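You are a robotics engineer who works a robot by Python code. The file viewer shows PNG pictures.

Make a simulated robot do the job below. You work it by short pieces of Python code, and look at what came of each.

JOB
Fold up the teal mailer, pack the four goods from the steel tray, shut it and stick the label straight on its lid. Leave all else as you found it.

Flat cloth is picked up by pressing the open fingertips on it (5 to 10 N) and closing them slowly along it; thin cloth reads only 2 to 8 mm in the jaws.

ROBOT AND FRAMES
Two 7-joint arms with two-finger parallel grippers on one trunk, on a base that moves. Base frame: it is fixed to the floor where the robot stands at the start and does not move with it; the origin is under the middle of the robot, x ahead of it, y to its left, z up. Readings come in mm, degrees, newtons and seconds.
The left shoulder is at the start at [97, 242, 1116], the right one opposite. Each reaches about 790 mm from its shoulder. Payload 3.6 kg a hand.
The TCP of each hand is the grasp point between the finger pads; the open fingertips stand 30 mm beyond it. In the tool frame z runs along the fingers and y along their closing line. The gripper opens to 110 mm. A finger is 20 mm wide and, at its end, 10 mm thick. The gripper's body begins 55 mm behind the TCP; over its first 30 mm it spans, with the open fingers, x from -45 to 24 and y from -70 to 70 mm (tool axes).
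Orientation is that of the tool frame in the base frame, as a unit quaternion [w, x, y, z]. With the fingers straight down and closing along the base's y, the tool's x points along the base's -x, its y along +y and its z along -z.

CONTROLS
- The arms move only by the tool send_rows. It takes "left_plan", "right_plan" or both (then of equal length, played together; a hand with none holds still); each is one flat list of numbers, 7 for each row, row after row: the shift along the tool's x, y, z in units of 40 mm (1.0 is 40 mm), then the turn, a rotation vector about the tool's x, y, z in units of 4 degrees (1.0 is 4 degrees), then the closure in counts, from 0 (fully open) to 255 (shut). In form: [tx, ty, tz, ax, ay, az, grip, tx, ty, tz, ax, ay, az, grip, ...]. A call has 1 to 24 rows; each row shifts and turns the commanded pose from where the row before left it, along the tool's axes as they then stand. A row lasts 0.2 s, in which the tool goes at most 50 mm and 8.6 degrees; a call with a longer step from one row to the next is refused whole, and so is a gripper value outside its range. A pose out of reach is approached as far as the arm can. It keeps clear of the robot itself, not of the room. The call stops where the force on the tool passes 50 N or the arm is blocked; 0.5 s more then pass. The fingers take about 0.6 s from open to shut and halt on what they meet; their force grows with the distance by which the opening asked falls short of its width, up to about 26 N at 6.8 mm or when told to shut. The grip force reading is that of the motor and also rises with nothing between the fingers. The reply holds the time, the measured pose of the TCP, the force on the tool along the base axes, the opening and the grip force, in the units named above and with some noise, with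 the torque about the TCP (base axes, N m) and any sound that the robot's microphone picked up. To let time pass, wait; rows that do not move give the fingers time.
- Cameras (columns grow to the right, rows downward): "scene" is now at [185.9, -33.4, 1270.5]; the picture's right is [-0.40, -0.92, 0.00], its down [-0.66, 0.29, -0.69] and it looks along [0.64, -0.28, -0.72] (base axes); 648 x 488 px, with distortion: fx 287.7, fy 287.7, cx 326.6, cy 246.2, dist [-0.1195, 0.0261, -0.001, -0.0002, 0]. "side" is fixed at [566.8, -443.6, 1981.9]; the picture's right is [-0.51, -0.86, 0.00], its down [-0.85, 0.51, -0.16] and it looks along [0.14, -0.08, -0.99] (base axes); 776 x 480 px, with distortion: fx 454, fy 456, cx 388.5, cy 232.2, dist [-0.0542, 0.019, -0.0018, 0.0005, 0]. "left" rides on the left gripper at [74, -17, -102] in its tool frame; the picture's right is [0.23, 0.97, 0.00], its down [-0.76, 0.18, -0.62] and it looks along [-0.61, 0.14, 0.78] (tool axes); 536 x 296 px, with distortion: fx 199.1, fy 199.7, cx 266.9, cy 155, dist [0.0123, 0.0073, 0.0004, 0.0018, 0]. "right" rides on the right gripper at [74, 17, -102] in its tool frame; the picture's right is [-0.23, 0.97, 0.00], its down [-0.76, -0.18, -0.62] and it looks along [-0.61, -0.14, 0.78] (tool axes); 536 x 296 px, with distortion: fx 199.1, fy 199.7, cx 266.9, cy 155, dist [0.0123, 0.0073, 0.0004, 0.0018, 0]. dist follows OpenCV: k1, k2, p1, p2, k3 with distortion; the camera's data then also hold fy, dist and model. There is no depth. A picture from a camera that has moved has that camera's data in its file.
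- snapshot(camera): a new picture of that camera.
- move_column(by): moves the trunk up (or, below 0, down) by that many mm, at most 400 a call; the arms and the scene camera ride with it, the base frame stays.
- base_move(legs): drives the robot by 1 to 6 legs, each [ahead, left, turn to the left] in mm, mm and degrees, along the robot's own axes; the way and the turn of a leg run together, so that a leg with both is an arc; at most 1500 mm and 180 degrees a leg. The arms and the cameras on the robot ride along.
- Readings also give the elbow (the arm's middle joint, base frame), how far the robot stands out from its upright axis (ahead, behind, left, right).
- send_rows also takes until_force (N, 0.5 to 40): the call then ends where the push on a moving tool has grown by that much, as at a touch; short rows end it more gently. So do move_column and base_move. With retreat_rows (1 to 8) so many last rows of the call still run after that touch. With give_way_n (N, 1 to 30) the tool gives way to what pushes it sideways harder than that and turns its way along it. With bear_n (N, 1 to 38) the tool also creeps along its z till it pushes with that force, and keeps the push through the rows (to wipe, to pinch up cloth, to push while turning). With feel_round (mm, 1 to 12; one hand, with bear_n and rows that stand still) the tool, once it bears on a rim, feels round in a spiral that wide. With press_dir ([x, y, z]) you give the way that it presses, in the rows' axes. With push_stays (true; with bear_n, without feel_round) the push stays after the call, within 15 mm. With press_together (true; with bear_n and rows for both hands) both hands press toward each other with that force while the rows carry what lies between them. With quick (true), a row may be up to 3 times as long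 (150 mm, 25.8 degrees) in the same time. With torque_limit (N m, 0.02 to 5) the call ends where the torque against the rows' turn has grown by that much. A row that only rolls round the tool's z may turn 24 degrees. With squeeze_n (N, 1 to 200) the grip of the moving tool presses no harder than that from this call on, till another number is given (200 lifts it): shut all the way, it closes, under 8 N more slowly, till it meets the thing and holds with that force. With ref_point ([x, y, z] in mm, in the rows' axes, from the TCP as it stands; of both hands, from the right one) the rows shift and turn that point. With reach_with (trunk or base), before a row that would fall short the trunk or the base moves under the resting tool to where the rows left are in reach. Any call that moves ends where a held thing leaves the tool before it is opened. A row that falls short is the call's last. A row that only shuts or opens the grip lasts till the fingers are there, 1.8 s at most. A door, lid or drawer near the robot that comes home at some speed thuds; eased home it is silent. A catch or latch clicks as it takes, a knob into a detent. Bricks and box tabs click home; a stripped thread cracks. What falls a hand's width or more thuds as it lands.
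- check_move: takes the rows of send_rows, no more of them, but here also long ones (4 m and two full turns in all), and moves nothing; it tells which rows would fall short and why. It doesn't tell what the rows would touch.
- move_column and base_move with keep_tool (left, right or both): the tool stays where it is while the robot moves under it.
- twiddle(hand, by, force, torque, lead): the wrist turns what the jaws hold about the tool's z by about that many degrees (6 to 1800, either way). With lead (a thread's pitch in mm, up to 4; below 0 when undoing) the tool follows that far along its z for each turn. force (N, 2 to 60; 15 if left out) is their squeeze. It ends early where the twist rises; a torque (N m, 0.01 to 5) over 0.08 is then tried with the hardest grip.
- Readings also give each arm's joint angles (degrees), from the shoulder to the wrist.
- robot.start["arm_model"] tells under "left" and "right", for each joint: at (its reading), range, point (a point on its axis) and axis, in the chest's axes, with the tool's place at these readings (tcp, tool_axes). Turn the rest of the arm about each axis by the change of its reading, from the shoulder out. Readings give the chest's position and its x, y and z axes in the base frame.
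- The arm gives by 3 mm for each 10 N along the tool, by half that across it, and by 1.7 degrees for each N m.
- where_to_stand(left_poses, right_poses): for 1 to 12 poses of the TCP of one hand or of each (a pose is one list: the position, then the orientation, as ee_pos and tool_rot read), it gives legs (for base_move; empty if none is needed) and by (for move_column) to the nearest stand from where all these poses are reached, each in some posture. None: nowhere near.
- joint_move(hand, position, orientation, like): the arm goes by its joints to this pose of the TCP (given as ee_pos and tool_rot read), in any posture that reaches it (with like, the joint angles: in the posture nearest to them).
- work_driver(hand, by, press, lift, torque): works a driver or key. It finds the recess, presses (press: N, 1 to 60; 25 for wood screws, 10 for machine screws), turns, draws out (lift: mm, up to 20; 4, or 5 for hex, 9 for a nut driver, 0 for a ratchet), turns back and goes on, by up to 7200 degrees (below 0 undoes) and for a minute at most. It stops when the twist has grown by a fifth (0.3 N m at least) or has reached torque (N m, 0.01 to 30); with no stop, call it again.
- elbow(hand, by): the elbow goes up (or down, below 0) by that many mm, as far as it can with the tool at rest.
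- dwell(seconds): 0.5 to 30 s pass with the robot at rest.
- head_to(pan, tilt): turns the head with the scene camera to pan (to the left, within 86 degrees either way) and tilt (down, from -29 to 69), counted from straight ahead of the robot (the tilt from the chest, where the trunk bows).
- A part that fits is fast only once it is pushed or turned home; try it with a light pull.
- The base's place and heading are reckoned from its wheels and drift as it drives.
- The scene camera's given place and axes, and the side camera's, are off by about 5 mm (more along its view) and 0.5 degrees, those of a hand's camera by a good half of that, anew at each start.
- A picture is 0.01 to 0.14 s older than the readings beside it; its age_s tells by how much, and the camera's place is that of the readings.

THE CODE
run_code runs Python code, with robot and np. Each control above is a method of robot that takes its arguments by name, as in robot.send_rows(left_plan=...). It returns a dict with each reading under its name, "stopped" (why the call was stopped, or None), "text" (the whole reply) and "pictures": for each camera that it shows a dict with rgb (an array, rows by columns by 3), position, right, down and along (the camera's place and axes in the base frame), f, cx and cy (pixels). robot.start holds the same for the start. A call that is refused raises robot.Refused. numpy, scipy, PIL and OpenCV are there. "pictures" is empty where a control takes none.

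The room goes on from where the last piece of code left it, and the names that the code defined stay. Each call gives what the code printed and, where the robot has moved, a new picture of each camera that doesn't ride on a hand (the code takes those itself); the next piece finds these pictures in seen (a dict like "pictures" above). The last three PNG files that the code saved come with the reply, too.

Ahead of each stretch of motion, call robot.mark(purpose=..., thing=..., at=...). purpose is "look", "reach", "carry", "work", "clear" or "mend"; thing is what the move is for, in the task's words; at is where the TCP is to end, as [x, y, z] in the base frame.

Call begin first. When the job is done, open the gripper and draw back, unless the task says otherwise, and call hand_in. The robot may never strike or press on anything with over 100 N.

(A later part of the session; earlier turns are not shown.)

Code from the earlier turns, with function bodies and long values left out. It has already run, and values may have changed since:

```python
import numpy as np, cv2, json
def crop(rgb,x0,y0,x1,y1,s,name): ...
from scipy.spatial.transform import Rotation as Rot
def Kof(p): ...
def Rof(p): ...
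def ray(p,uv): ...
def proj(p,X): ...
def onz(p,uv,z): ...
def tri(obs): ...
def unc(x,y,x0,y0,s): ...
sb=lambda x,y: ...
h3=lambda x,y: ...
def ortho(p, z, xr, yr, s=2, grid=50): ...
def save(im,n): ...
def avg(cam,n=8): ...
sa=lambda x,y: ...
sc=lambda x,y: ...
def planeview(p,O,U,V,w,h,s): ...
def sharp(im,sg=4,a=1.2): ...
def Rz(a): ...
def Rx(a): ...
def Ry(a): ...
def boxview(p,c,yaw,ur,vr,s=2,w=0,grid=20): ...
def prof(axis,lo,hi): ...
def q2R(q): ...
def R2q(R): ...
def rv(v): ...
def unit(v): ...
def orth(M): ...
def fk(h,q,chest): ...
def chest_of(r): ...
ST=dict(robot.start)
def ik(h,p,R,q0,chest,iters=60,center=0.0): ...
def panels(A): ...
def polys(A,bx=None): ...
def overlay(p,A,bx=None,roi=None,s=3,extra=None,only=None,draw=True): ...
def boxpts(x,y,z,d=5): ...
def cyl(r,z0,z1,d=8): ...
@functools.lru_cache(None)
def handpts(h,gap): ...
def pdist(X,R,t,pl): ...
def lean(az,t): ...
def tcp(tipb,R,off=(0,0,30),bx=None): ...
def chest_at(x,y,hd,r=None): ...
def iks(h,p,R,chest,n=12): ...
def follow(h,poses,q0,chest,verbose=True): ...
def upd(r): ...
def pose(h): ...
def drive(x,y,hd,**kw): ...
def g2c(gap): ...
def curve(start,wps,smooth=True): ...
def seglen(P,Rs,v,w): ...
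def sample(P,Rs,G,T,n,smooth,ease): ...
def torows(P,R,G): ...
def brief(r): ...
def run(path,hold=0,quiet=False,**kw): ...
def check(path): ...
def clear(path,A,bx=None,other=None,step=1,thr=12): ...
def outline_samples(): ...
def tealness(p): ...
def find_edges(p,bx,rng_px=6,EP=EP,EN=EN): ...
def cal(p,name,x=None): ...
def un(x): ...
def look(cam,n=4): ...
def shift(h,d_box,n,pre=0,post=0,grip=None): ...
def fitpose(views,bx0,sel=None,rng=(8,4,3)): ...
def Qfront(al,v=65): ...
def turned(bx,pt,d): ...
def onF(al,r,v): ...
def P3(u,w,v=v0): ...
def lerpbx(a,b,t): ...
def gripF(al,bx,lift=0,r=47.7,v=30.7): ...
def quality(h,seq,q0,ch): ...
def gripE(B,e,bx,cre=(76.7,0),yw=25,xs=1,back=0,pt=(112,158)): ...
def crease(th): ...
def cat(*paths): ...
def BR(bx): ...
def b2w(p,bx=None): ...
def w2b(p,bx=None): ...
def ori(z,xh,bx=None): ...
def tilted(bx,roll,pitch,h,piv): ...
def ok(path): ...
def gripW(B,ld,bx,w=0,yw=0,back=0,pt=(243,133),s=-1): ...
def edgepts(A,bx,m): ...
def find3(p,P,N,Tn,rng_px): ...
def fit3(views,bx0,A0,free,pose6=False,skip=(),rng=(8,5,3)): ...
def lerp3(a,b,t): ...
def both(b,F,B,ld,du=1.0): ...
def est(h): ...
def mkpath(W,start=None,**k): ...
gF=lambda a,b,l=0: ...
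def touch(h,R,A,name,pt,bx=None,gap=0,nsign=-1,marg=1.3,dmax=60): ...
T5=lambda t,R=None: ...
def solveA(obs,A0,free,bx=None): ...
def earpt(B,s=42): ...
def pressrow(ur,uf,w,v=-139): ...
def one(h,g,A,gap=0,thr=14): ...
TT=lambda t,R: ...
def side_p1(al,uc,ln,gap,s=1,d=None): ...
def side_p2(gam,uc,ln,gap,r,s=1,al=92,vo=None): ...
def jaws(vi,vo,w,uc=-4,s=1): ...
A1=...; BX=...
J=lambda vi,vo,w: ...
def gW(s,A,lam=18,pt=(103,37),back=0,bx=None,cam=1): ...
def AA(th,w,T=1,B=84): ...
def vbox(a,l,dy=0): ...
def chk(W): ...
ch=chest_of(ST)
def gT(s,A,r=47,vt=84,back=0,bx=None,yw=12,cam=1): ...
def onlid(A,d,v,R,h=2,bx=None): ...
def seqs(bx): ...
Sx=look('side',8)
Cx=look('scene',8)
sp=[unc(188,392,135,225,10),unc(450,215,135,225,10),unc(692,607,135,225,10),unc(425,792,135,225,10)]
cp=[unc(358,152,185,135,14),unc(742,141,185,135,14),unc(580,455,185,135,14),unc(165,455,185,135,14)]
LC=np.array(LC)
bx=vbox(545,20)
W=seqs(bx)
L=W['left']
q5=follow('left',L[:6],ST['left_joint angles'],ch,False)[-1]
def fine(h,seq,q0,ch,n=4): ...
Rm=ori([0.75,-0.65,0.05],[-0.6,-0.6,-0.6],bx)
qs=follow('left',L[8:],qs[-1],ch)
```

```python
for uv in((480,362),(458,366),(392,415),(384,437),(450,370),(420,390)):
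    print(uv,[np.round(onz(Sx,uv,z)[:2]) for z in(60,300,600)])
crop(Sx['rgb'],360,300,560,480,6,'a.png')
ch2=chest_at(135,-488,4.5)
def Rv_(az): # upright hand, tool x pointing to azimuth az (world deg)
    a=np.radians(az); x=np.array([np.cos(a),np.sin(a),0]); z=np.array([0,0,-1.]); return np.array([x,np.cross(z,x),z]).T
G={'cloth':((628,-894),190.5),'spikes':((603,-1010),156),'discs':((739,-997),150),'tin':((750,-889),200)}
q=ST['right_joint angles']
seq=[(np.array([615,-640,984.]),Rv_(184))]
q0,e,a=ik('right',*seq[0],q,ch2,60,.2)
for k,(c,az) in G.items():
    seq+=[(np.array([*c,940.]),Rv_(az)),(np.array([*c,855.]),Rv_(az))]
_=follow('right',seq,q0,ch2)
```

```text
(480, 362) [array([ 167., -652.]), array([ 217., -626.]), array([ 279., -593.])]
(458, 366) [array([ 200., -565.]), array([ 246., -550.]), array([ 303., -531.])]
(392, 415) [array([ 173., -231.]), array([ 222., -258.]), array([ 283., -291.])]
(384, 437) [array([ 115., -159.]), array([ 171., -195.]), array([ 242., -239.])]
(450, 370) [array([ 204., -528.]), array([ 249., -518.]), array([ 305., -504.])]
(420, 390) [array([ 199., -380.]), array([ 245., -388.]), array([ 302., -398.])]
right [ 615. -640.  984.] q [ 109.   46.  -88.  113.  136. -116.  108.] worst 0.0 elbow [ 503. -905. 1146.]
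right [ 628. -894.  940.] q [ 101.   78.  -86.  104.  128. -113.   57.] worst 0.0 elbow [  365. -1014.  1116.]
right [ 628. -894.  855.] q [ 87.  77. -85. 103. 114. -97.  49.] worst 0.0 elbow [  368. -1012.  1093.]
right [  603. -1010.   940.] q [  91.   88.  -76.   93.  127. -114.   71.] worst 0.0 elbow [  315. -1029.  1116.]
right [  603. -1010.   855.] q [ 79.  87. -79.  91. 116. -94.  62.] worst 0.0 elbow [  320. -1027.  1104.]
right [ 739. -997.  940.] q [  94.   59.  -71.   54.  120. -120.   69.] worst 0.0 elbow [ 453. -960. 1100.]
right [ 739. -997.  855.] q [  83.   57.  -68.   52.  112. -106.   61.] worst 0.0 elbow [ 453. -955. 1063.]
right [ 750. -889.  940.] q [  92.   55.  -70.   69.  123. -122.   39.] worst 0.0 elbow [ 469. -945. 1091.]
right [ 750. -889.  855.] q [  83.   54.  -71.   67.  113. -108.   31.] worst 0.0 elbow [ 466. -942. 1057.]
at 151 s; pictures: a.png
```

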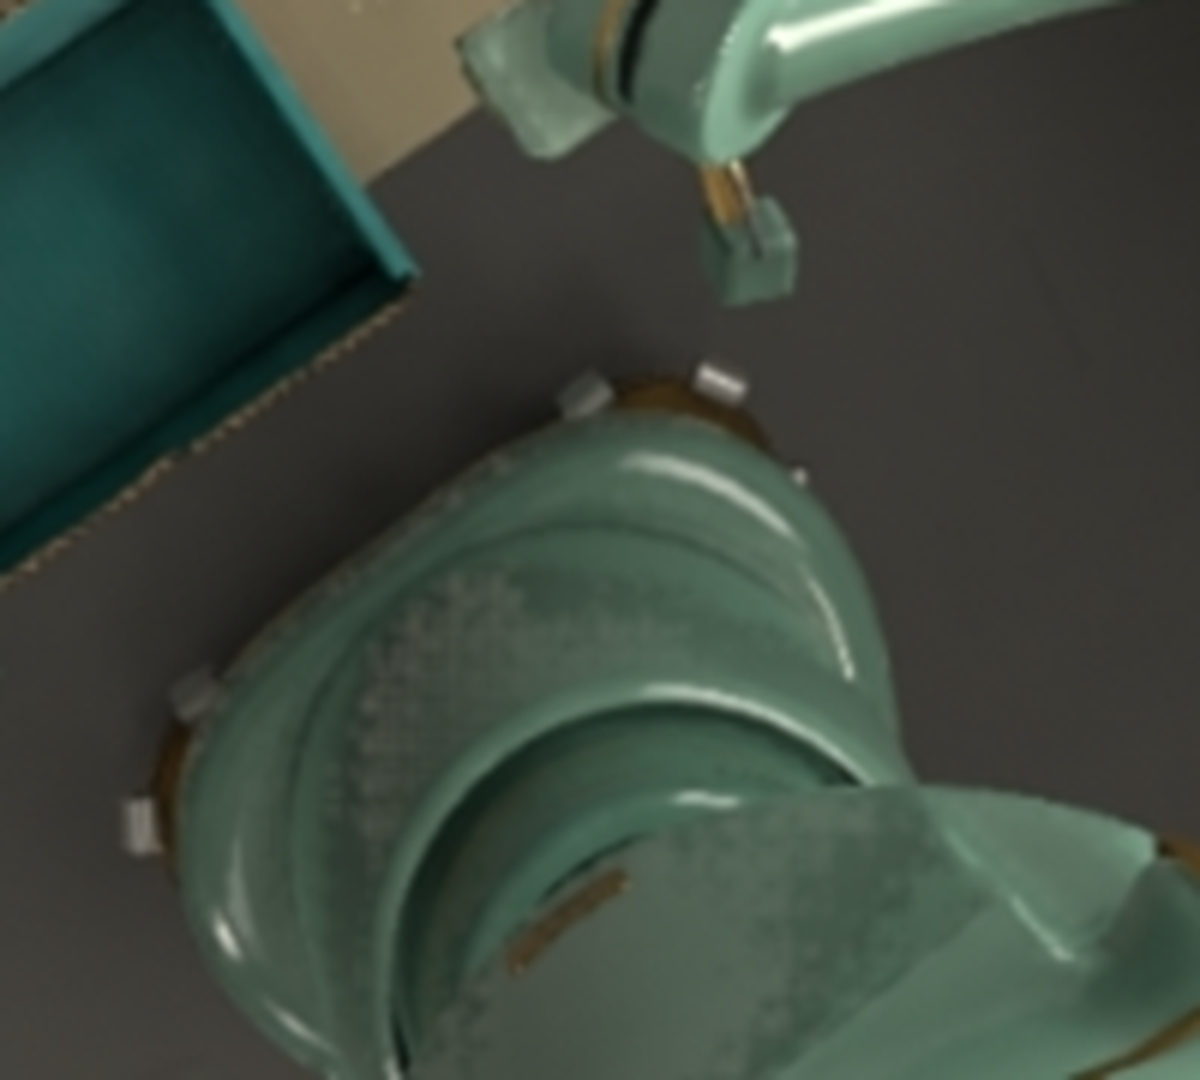

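```python
BT=(160.,-455.,4.3)
x0,y0,h0=ST['robot x, y, heading']
def now_of(p,R):
    "where a pose must be now so that the drive brings it to (p,R)"
    D=Rz(h0-BT[2]); return D@(np.array(p,float)-[BT[0],BT[1],0])+[x0,y0,0],D@R
BXT={'c':Rz(BT[2])@np.array([560,5,0.])+[BT[0],BT[1],821],'yaw':BT[2]}; print(BXT)
pl,Rl=pose('left'); pb=w2b(pl); Rb=BR(BX).T@Rl; GRIPB=(pb,Rb)
tg=now_of(b2w(pb+[-12,0,8],BXT),BR(BXT)@Rb)
tr=now_of([585,-880,1000.],Rv_(170))
print(pl,tg[0],tr[0])
path=mkpath({'left':[(pl+[6,0,6],Rl),tg],'right':[tr]},v=35,n=9)
if ok(path):
    robot.mark(purpose='carry',thing='teal mailer',at=[float(x) for x in b2w(pb,BXT)])
    run(path)
```

```text
{'c': array([ 718., -408.,  821.]), 'yaw': 4.3}
[ 490.2 -237.6  854.6] [ 548.5 -244.8  862.6] [ 453.8 -833.2 1000. ]
rows 9 check: every row is in reach
t=153.4 stopped=None
 l tcp [ 546.9 -245.4  863.8] tip(box) [ 49.8 105.3  12.8] F(box) [-0.4 -1.2 -0.4] gap 8.8 gf 26.4 q [ 104   27 -104   90  119  -91   90]
 r tcp [ 454.9 -832.4 1000.5] tip(box) [ -75.9 -475.6  149.5] F(box) [-0.4 -0.2  0.2] gap 79.6 gf 0.0 q [  97   90  -70  115  142 -129   87]
 | left joints allow a turn about the tool's z of: [280.0, -110.0]
 | right joints allow a turn about the tool's z of: [80.0, -260.0]
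at 153 s; pictures: scene, side
```

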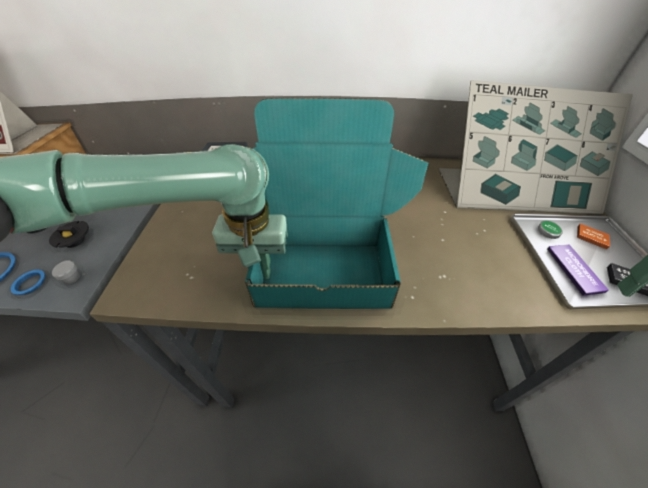

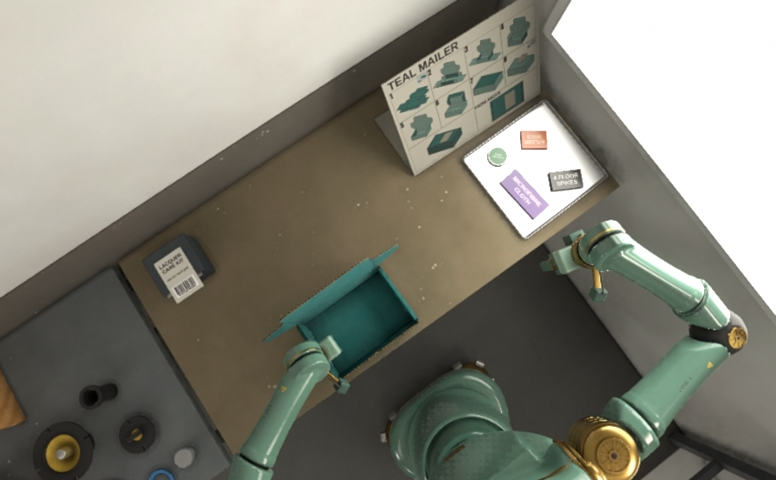

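```python
print(ST['right_elbow'],ST['stands out'])
S4=look('side',8); C4=look('scene',8); R4=look('right',8)
save(cv2.resize(R4['rgb'],None,fx=3,fy=3,interpolation=cv2.INTER_CUBIC),'a.png')
crop(S4['rgb'],455,90,620,245,8,'b.png')
crop(C4['rgb'],505,200,648,315,9,'c.png')
```

```text
[198.5, -953.6, 1124.4] [596.0, 272.0, 428.0, 616.0]
at 153 s; pictures: a.png, b.png, c.png
```

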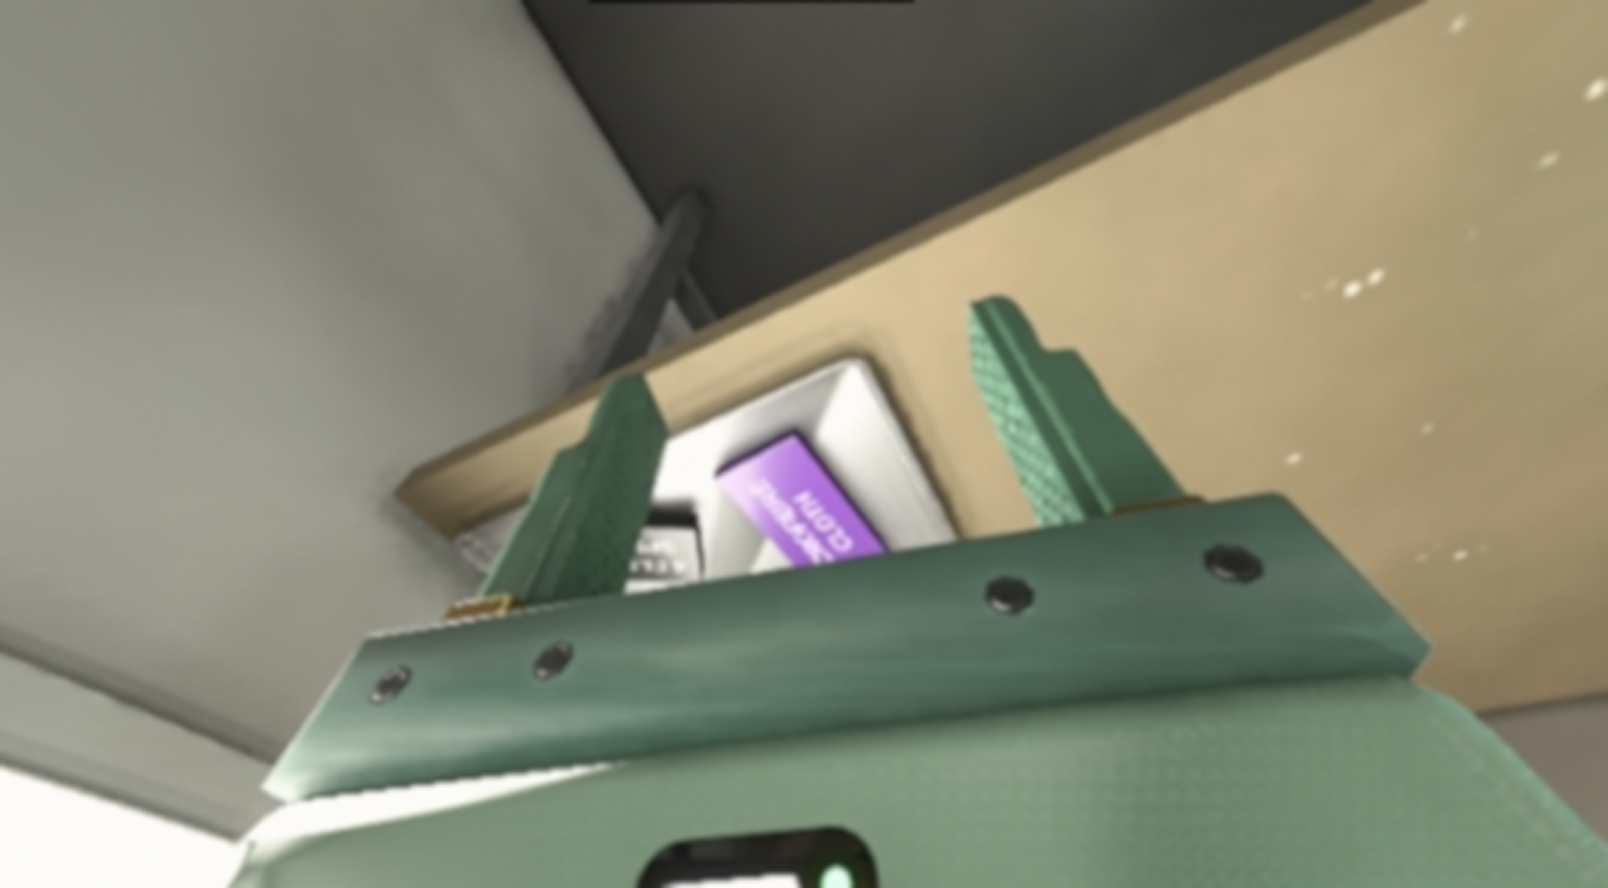

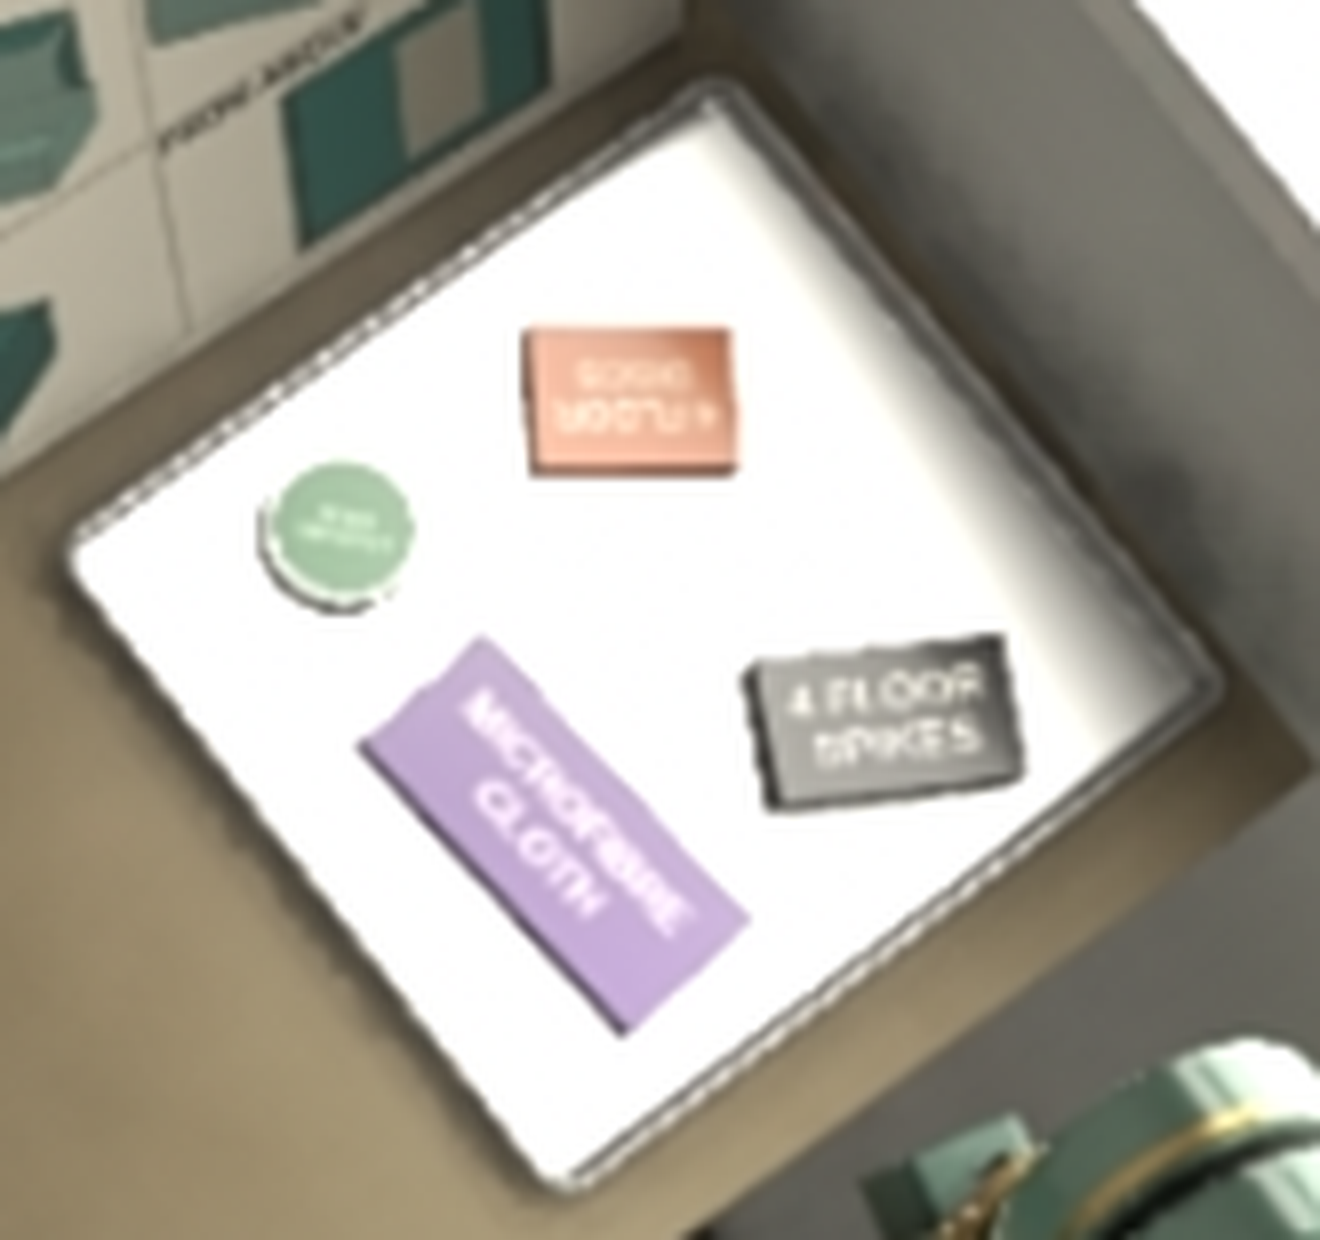

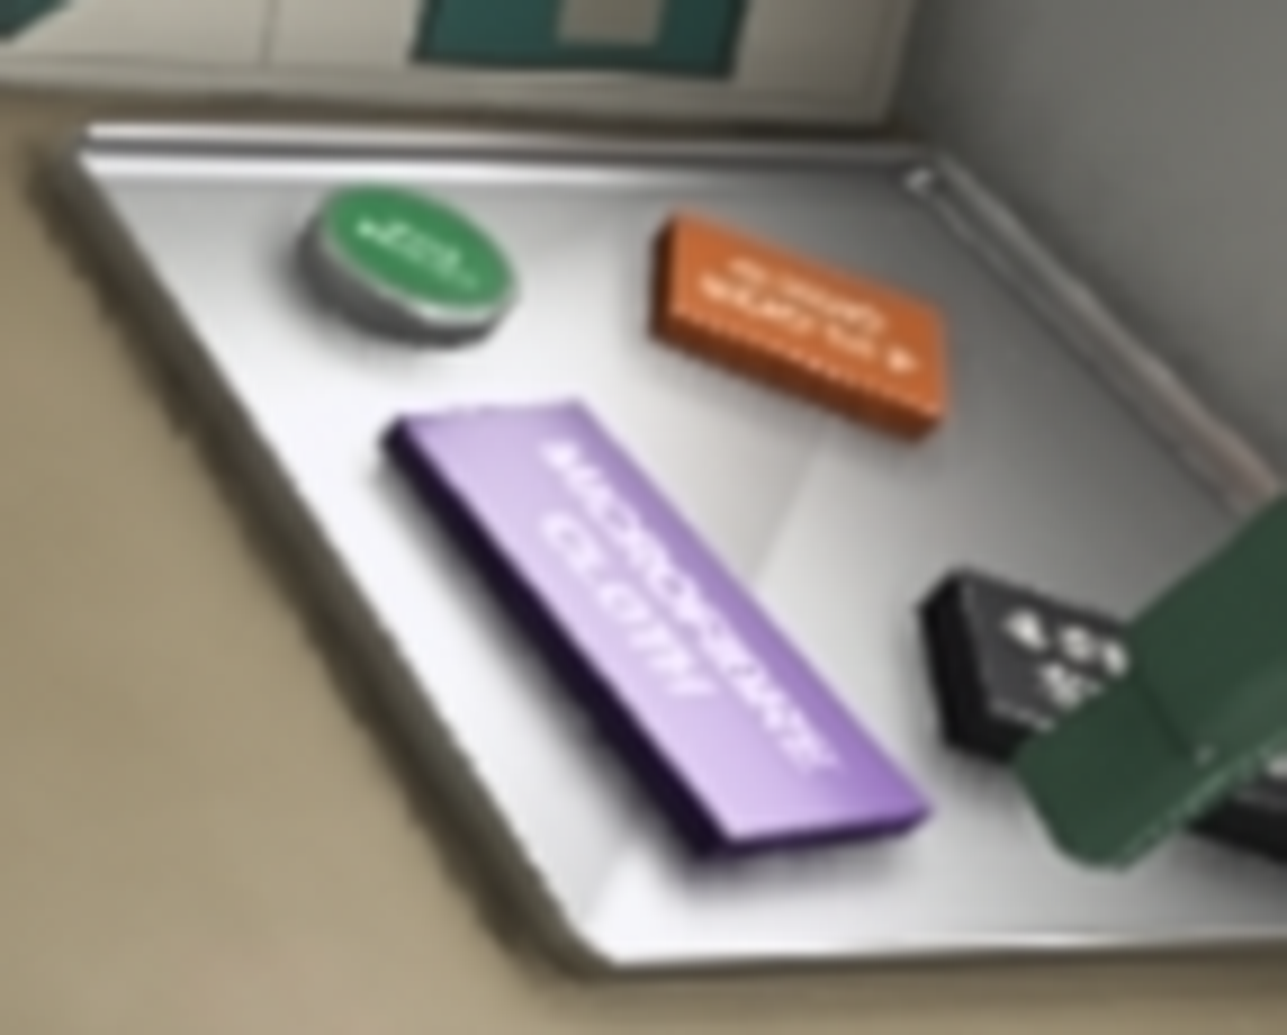

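```python
s_=lambda x,y:unc(x,y,455,90,8); c_=lambda x,y:unc(x,y,505,200,9); r_=lambda x,y:unc(x,y,0,0,3)
P={'cl_fl':[(S4,s_(367,738)),(C4,c_(402,418))],'cl_fr':[(S4,s_(482,632)),(C4,c_(582,400))],
'cl_nr':[(S4,s_(752,917)),(C4,c_(932,812)),(R4,r_(718,474))],'cl_nl':[(S4,s_(630,1030)),(C4,c_(727,838)),(R4,r_(796,434))],
'd_fl':[(S4,s_(530,328)),(C4,c_(680,214))],'d_fr':[(S4,s_(733,326)),(C4,c_(948,312))],'d_nr':[(S4,s_(740,463)),(C4,c_(948,412))],'d_nl':[(S4,s_(536,465)),(C4,c_(670,308))],
'tin':[(S4,s_(343,527)),(C4,c_(416,248))],'s_fl':[(S4,s_(755,661)),(C4,c_(968,570))],'s_nl':[(S4,s_(780,797)),(C4,c_(965,706)),(R4,r_(694,528))],
'cl_nl_bot':[(C4,c_(703,853))],}
for k,o in P.items():
    if len(o)>1: X,e=tri(o); print(k,X,e)
def height(p,top,botpix):
    zs=np.arange(800,860,.25); X=np.c_[np.repeat([top[:2]],len(zs),0),zs]; return zs[np.argmin(np.linalg.norm(proj(p,X)-botpix,axis=1))]
for k,b in(('cl_nl',c_(703,856)),('cl_fl',c_(383,440)),('d_nl',c_(650,334)),('d_nr',c_(920,442)),('s_fl',c_(918,610))):
    X=tri(P[k])[0]; print(k,'top',X[2].round(1),'bottom',height(C4,X,b))
for uv in((543,246),(600,325),(676,431)): print('wall',onz(Sx,uv,0))
for uv in((524,0),(655,215)): print('wall',onz(R4,r_(*uv),0))
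print('spikes',[onz(S4,s_(*u),842)[:2] for u in((755,661),(1003,634),(1027,772),(780,797))])
print('tray',[onz(S4,s_(*u),832)[:2] for u in((62,550),(722,68),(1230,690),(562,1200))])
```

```text
cl_fl [ 686.5 -859.1  832.8] [0.3, 0.3]
cl_fr [ 696.6 -911.5  834.8] [0.5, 0.5]
cl_nr [ 570.6 -935.2  831.9] [1.4, 1.5, 2.6]
cl_nl [ 560.4 -880.3  831.8] [0.8, 0.5, 1.1]
d_fl [ 776.3 -982.9  834.9] [0.1, 0.1]
d_fr [  741.7 -1042.3   836.3] [0.6, 0.6]
d_nr [  701.1 -1017.3   836.4] [0.3, 0.3]
d_nl [ 735.7 -958.2  834.7] [0.1, 0.1]
tin [ 750.2 -890.3  836. ] [0.1, 0.1]
s_fl [ 641.6 -982.8  839.2] [1.0, 1.0]
s_nl [ 601.3 -965.3  833.3] [1.3, 1.9, 0.6]
cl_nl top 831.8 bottom 824.75
cl_fl top 832.8 bottom 824.25
d_nl top 834.7 bottom 825.25
d_nr top 836.4 bottom 825.5
s_fl top 839.2 bottom 823.25
wall [  431.6 -1164.9     0. ]
wall [   14.9 -1190.2     0. ]
wall [ -524.  -1222.9     0. ]
wall [  244.4 -1181.7     0. ]
wall [  570.7 -1159.5     0. ]
spikes [array([ 642.1, -980.6]), array([  607.8, -1057.1]), array([  565.3, -1037.4]), array([ 600. , -962.1])]
tray [array([ 791.5, -807.2]), array([  821.1, -1092.7]), array([  553.5, -1117.7]), array([ 526. , -831.2])]
at 153 s; pictures: none, as the robot has not moved
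```

```python
robot.mark(purpose='carry',thing='teal mailer',at=[float(x) for x in b2w(pb,BXT)])
r=drive(*BT); brief(r); print(ST['robot x, y, heading'],ST['right_elbow'],ST['stands out'],ST['chest position'])
```

```text
t=156.0 stopped=None
 l tcp [ 693.8 -294.2  864.2] tip(box) [193.6  48.2  13.2] F(box) [ 0.4 -0.2 -0.8] gap 8.8 gf 26.7 q [ 104   27 -104   90  119  -91   90]
 r tcp [ 586.6 -880.8  999.8] tip(box) [  52.8 -531.4  148.8] F(box) [-0.2 -0.4  0.8] gap 79.6 gf 0.0 q [  97   89  -70  115  142 -129   87]
[163.6, -451.6, 4.4] [330.7, -995.9, 1124.8] [596.0, 307.0, 428.0, 616.0] [239.5, -449.0, 1121.4]
at 156 s; pictures: scene, side
```

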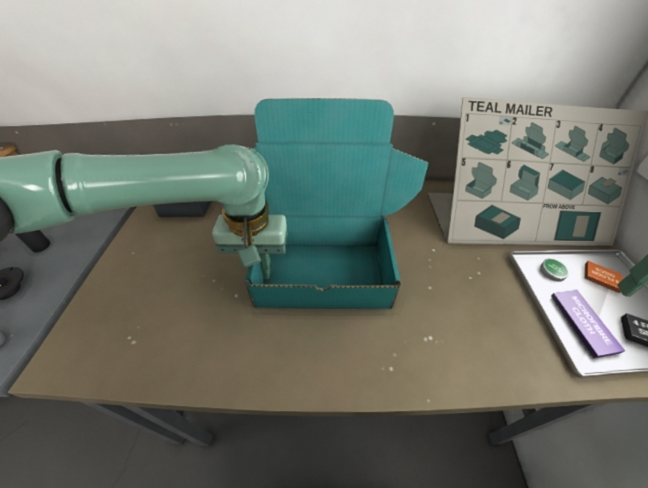

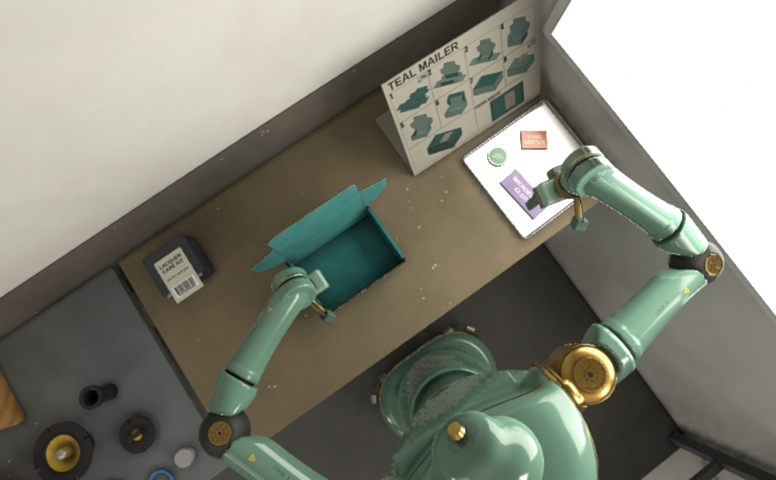

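```python
S5=look('side',8); C5=look('scene',8); R5=look('right',8)
GP={k:tri(o)[0] for k,o in P.items() if len(o)>1}
cl=[GP[k] for k in('cl_fl','cl_fr','cl_nr','cl_nl')]; di=[GP[k] for k in('d_fl','d_fr','d_nr','d_nl')]
sk=[onz(S4,s_(*u),839) for u in((755,661),(1003,634),(1027,772),(780,797))]
tn=[GP['tin']+[23.5*np.cos(a),23.5*np.sin(a),0] for a in np.linspace(0,6.28,24)]
save(overlay(R5,A1,roi=(110,20,430,230),s=5,extra=[cl,di,sk,tn],draw=False),'a.png')
save(overlay(C5,A1,roi=(500,235,648,385),s=8,extra=[cl,di,sk,tn],draw=False),'b.png')
pl,Rl=pose('left'); Rb_=Rl@GRIPB[1].T; bxh={'c':pl-Rb_@GRIPB[0],'R':Rb_,'yaw':np.degrees(np.arctan2(Rb_[1,0],Rb_[0,0]))}; print(bxh)
save(overlay(C5,A1,bxh,s=5),'c.png')
```

```text
roi (110, 20, 430, 230) s 5
roi (500, 235, 648, 385) s 8
{'c': array([ 708.5, -409.5,  830.1]), 'R': array([[ 1. , -0.1,  0. ],
       [ 0.1,  1. , -0. ],
       [ 0. ,  0. ,  1. ]]), 'yaw': np.float64(4.089855490107823)}
roi (204, 81, 442, 323) s 5
at 156 s; pictures: a.png, b.png, c.png
```

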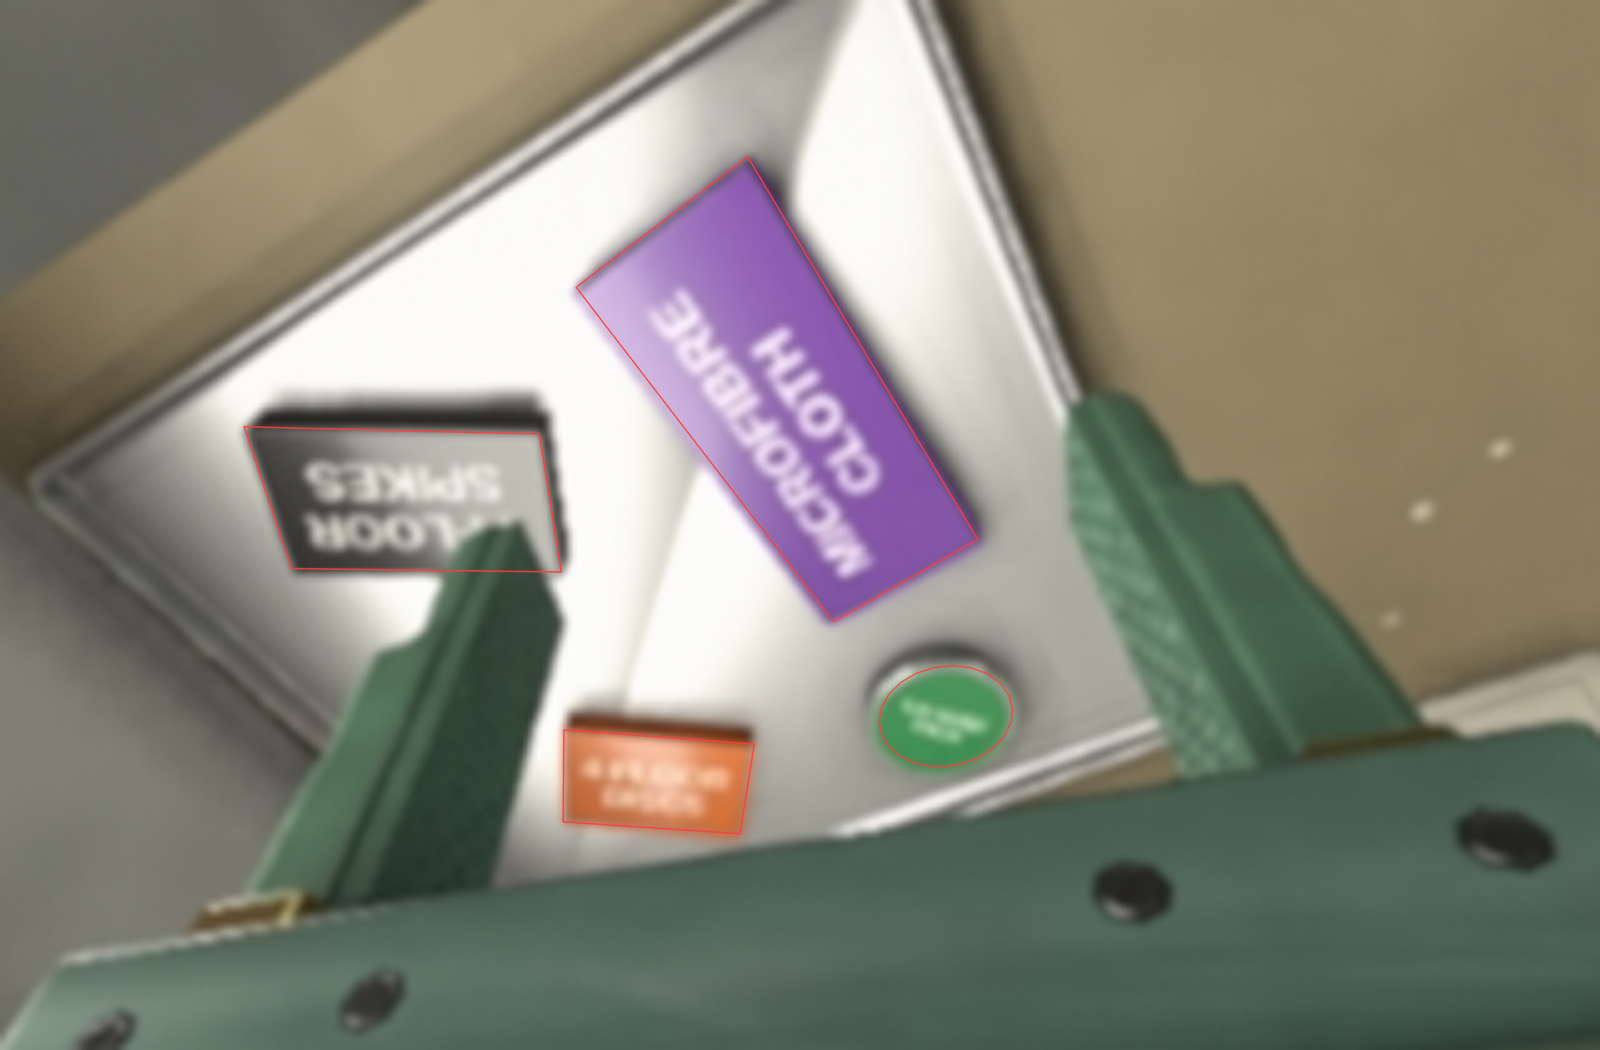

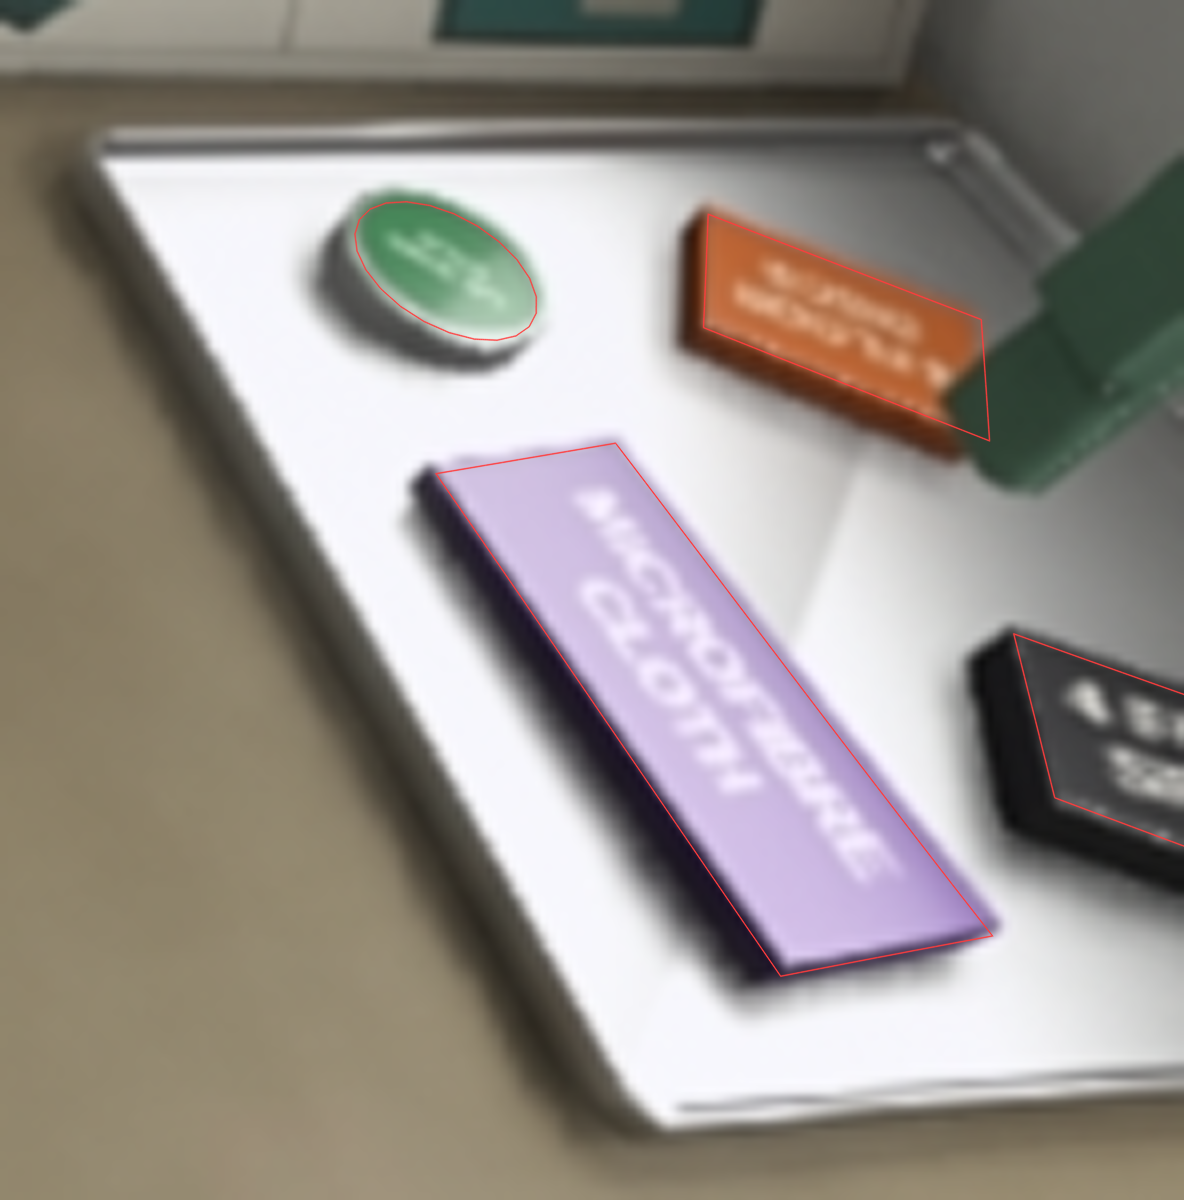

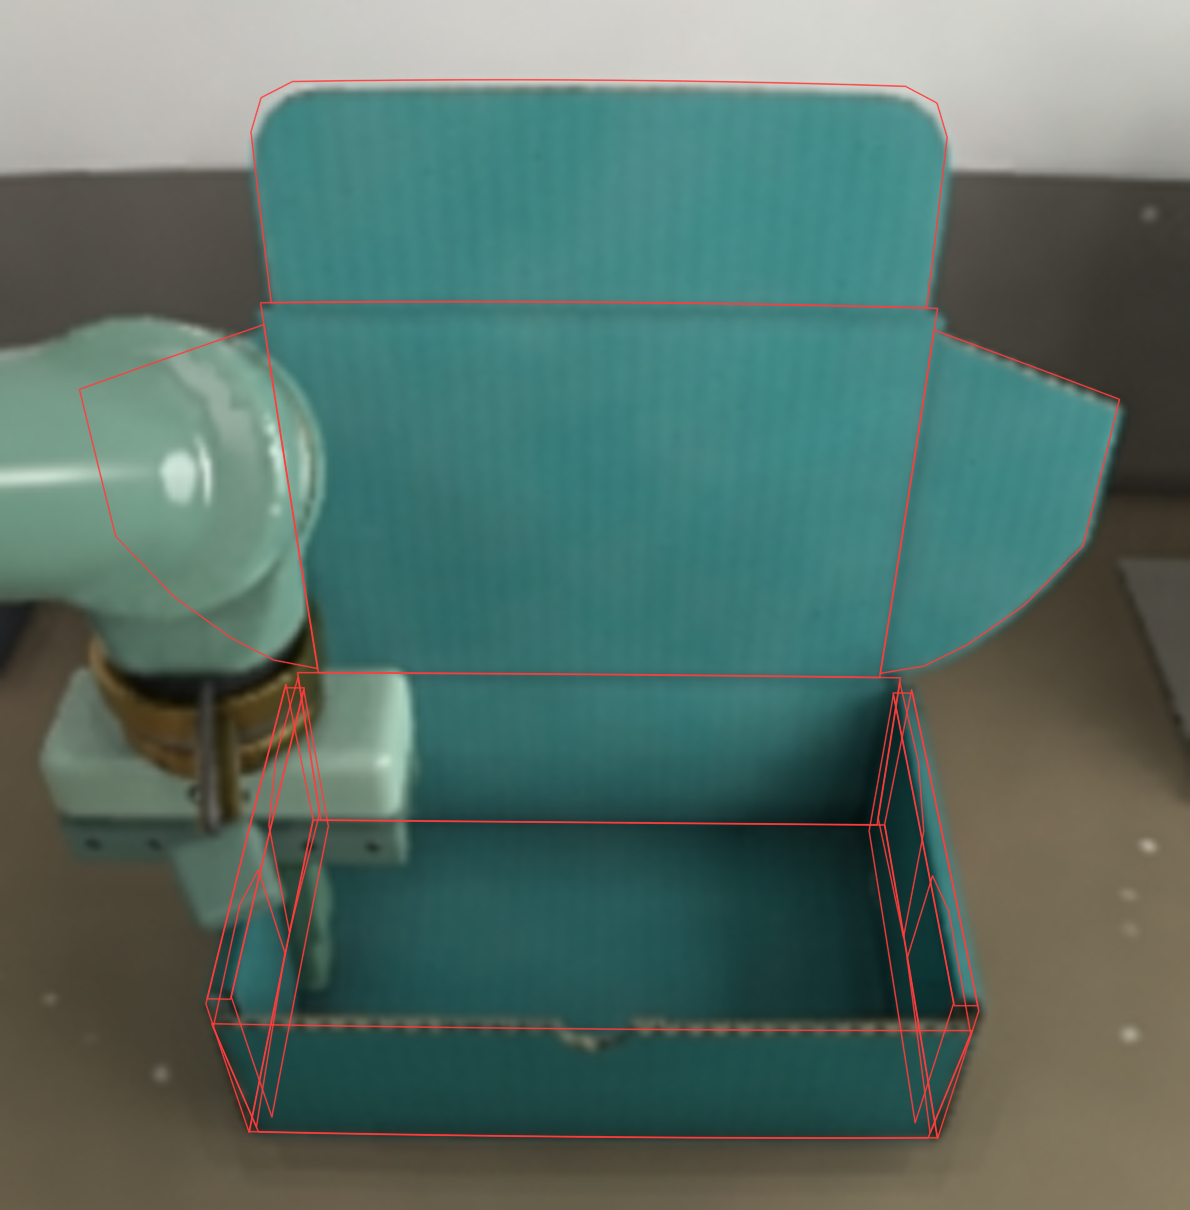

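```python
BX={'c':np.array([718.5,-408.8,821.]),'yaw':4.1}
def rect(pts):
    pts=np.array(pts); c=pts.mean(0); a=(pts[0]-pts[3]+pts[1]-pts[2])/2; b=(pts[0]-pts[1]+pts[3]-pts[2])/2
    return c,np.degrees(np.arctan2(a[1],a[0])),np.degrees(np.arctan2(b[1],b[0]))-90,np.linalg.norm(a[:2]),np.linalg.norm(b[:2])
for k,v in(('cloth',cl),('discs',di),('spikes',sk)): print(k,rect(v))
GD={'cloth':(np.array([628.5,-896.7]),190.2,55),'spikes':(np.array([604.3,-1010.5]),155.5,84),'discs':(np.array([739.,-1000.3]),149.8,69),'tin':(np.array([750.8,-890.3]),225,50)}
pl,Rl=pose('left'); Rbx=BR(BX)@GRIPB[1]; pd=b2w(GRIPB[0]+[0,0,-0.3])
c,az,wd=GD['cloth']; Rg=Rv_(az)
p1=mkpath({'left':[(pd+[-3,0,4],Rbx),(pd,Rbx)],'right':[(np.array([*c,905.]),Rg,g2c(wd+18))]},n=5)
st={h:(p1[h][0][-1],p1[h][1][-1],p1[h][2][-1]) for h in p1}
p2=mkpath({'left':[(pd,Rbx,g2c(22))],'right':[(np.array([*c,868.]),Rg)]},n=2,start=st)
st={h:(p2[h][0][-1],p2[h][1][-1],p2[h][2][-1]) for h in p1}
p3=mkpath({'left':[(pd+[0,0,3],Rbx)],'right':[(np.array([*c,855.3]),Rg)]},n=2,start=st)
path=cat(p1,p2,p3)
if ok(path):
    robot.mark(purpose='carry',thing='teal mailer',at=[float(x) for x in pd])
    run(path)
    R6=look('right',4)
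    save(overlay(R6,A1,roi=(110,20,430,230),s=4,extra=[cl],draw=False),'a.png')
```

```text
cloth (array([ 628.5, -896.5,  832.8]), np.float64(10.09481427395129), np.float64(10.679245261505955), np.float64(128.0041043472527), np.float64(54.580564444736275))
discs (array([  738.7, -1000.2,   835.6]), np.float64(-31.488178574040152), np.float64(-30.277911031745518), np.float64(47.6861767949997), np.float64(68.59777171371348))
spikes (array([  603.9, -1010.8,   839. ]), np.float64(-24.26762914264433), np.float64(-24.442250097422757), np.float64(46.482223340562186), np.float64(83.55751654562839))
rows 9 check: every row is in reach
t=158.3 stopped=None
 l tcp [ 703.1 -293.2  858.9] tip(box) [ -7.1 116.4   7.9] F(box) [-0.2  0.1  0. ] gap 25.8 gf 1.3 q [ 103   26 -104   87  118  -91   88]
 r tcp [ 628.9 -896.   856.6] tip(box) [-124.2 -479.6    5.6] F(box) [ 0.2  0.8 -0.7] gap 73.6 gf 0.0 q [ 79  84 -78 104 114 -96  44]
 | left joints allow a turn about the tool's z of: [270.0, -110.0]
 | right joints allow a turn about the tool's z of: [120.0, -210.0]
roi (110, 20, 430, 230) s 4
at 158 s; pictures: scene, side, a.png
```

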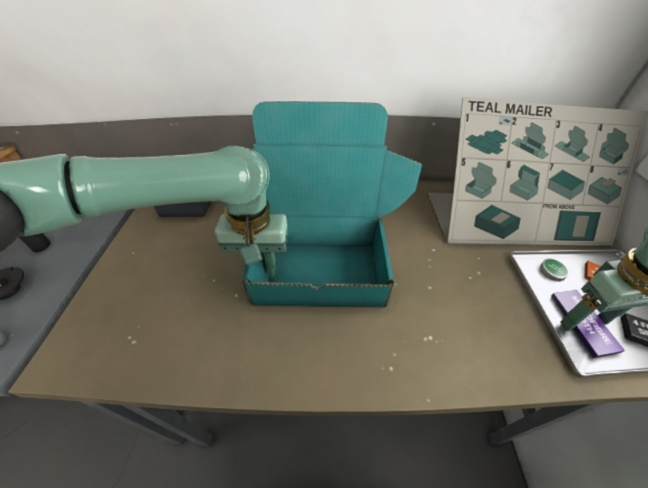

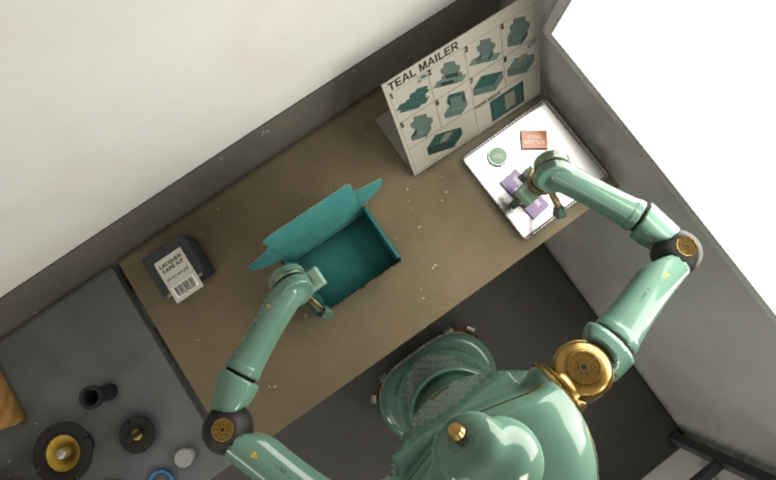

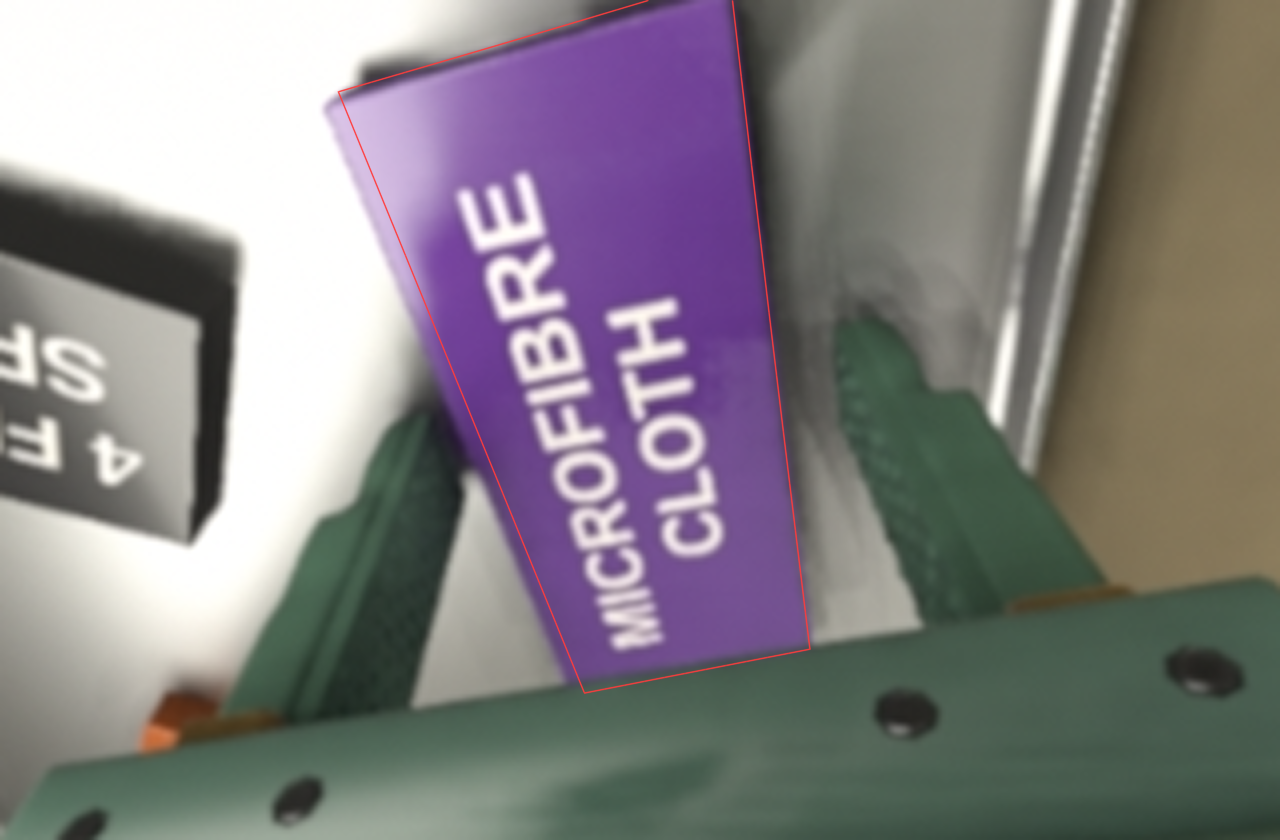

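```python
SKIP=('eFL','eFR','eBR','eBL','oL','sL','iL','oR','sR','iR')
S6=look('side',6); C6=look('scene',6); L6=look('left',4)
bx0={'c':BX['c']+[0,7,0],'yaw':BX['yaw']}
A2,bx2=fit3([S6,C6],bx0,A1,['B','lid','wR','wL','T','F'],skip=SKIP)
save(overlay(C6,A2,bx2,s=5),'a.png'); save(overlay(S6,A2,bx2,s=6),'b.png')
save(overlay(L6,A2,bx2,roi=(100,0,450,250),s=4),'c.png')
```

```text
fit c [ 725.7 -401.7  821. ] yaw 3.7 [ 7.2  0.1 -0.4] {'B': 90.2, 'lid': -0.3, 'wR': 2.9, 'wL': 4.4, 'T': -1.2, 'F': 77.8} [68, 44] res 0.23
roi (202, 87, 436, 317) s 5
roi (231, 162, 415, 330) s 6
roi (100, 0, 450, 250) s 4
at 158 s; pictures: a.png, b.png, c.png
```

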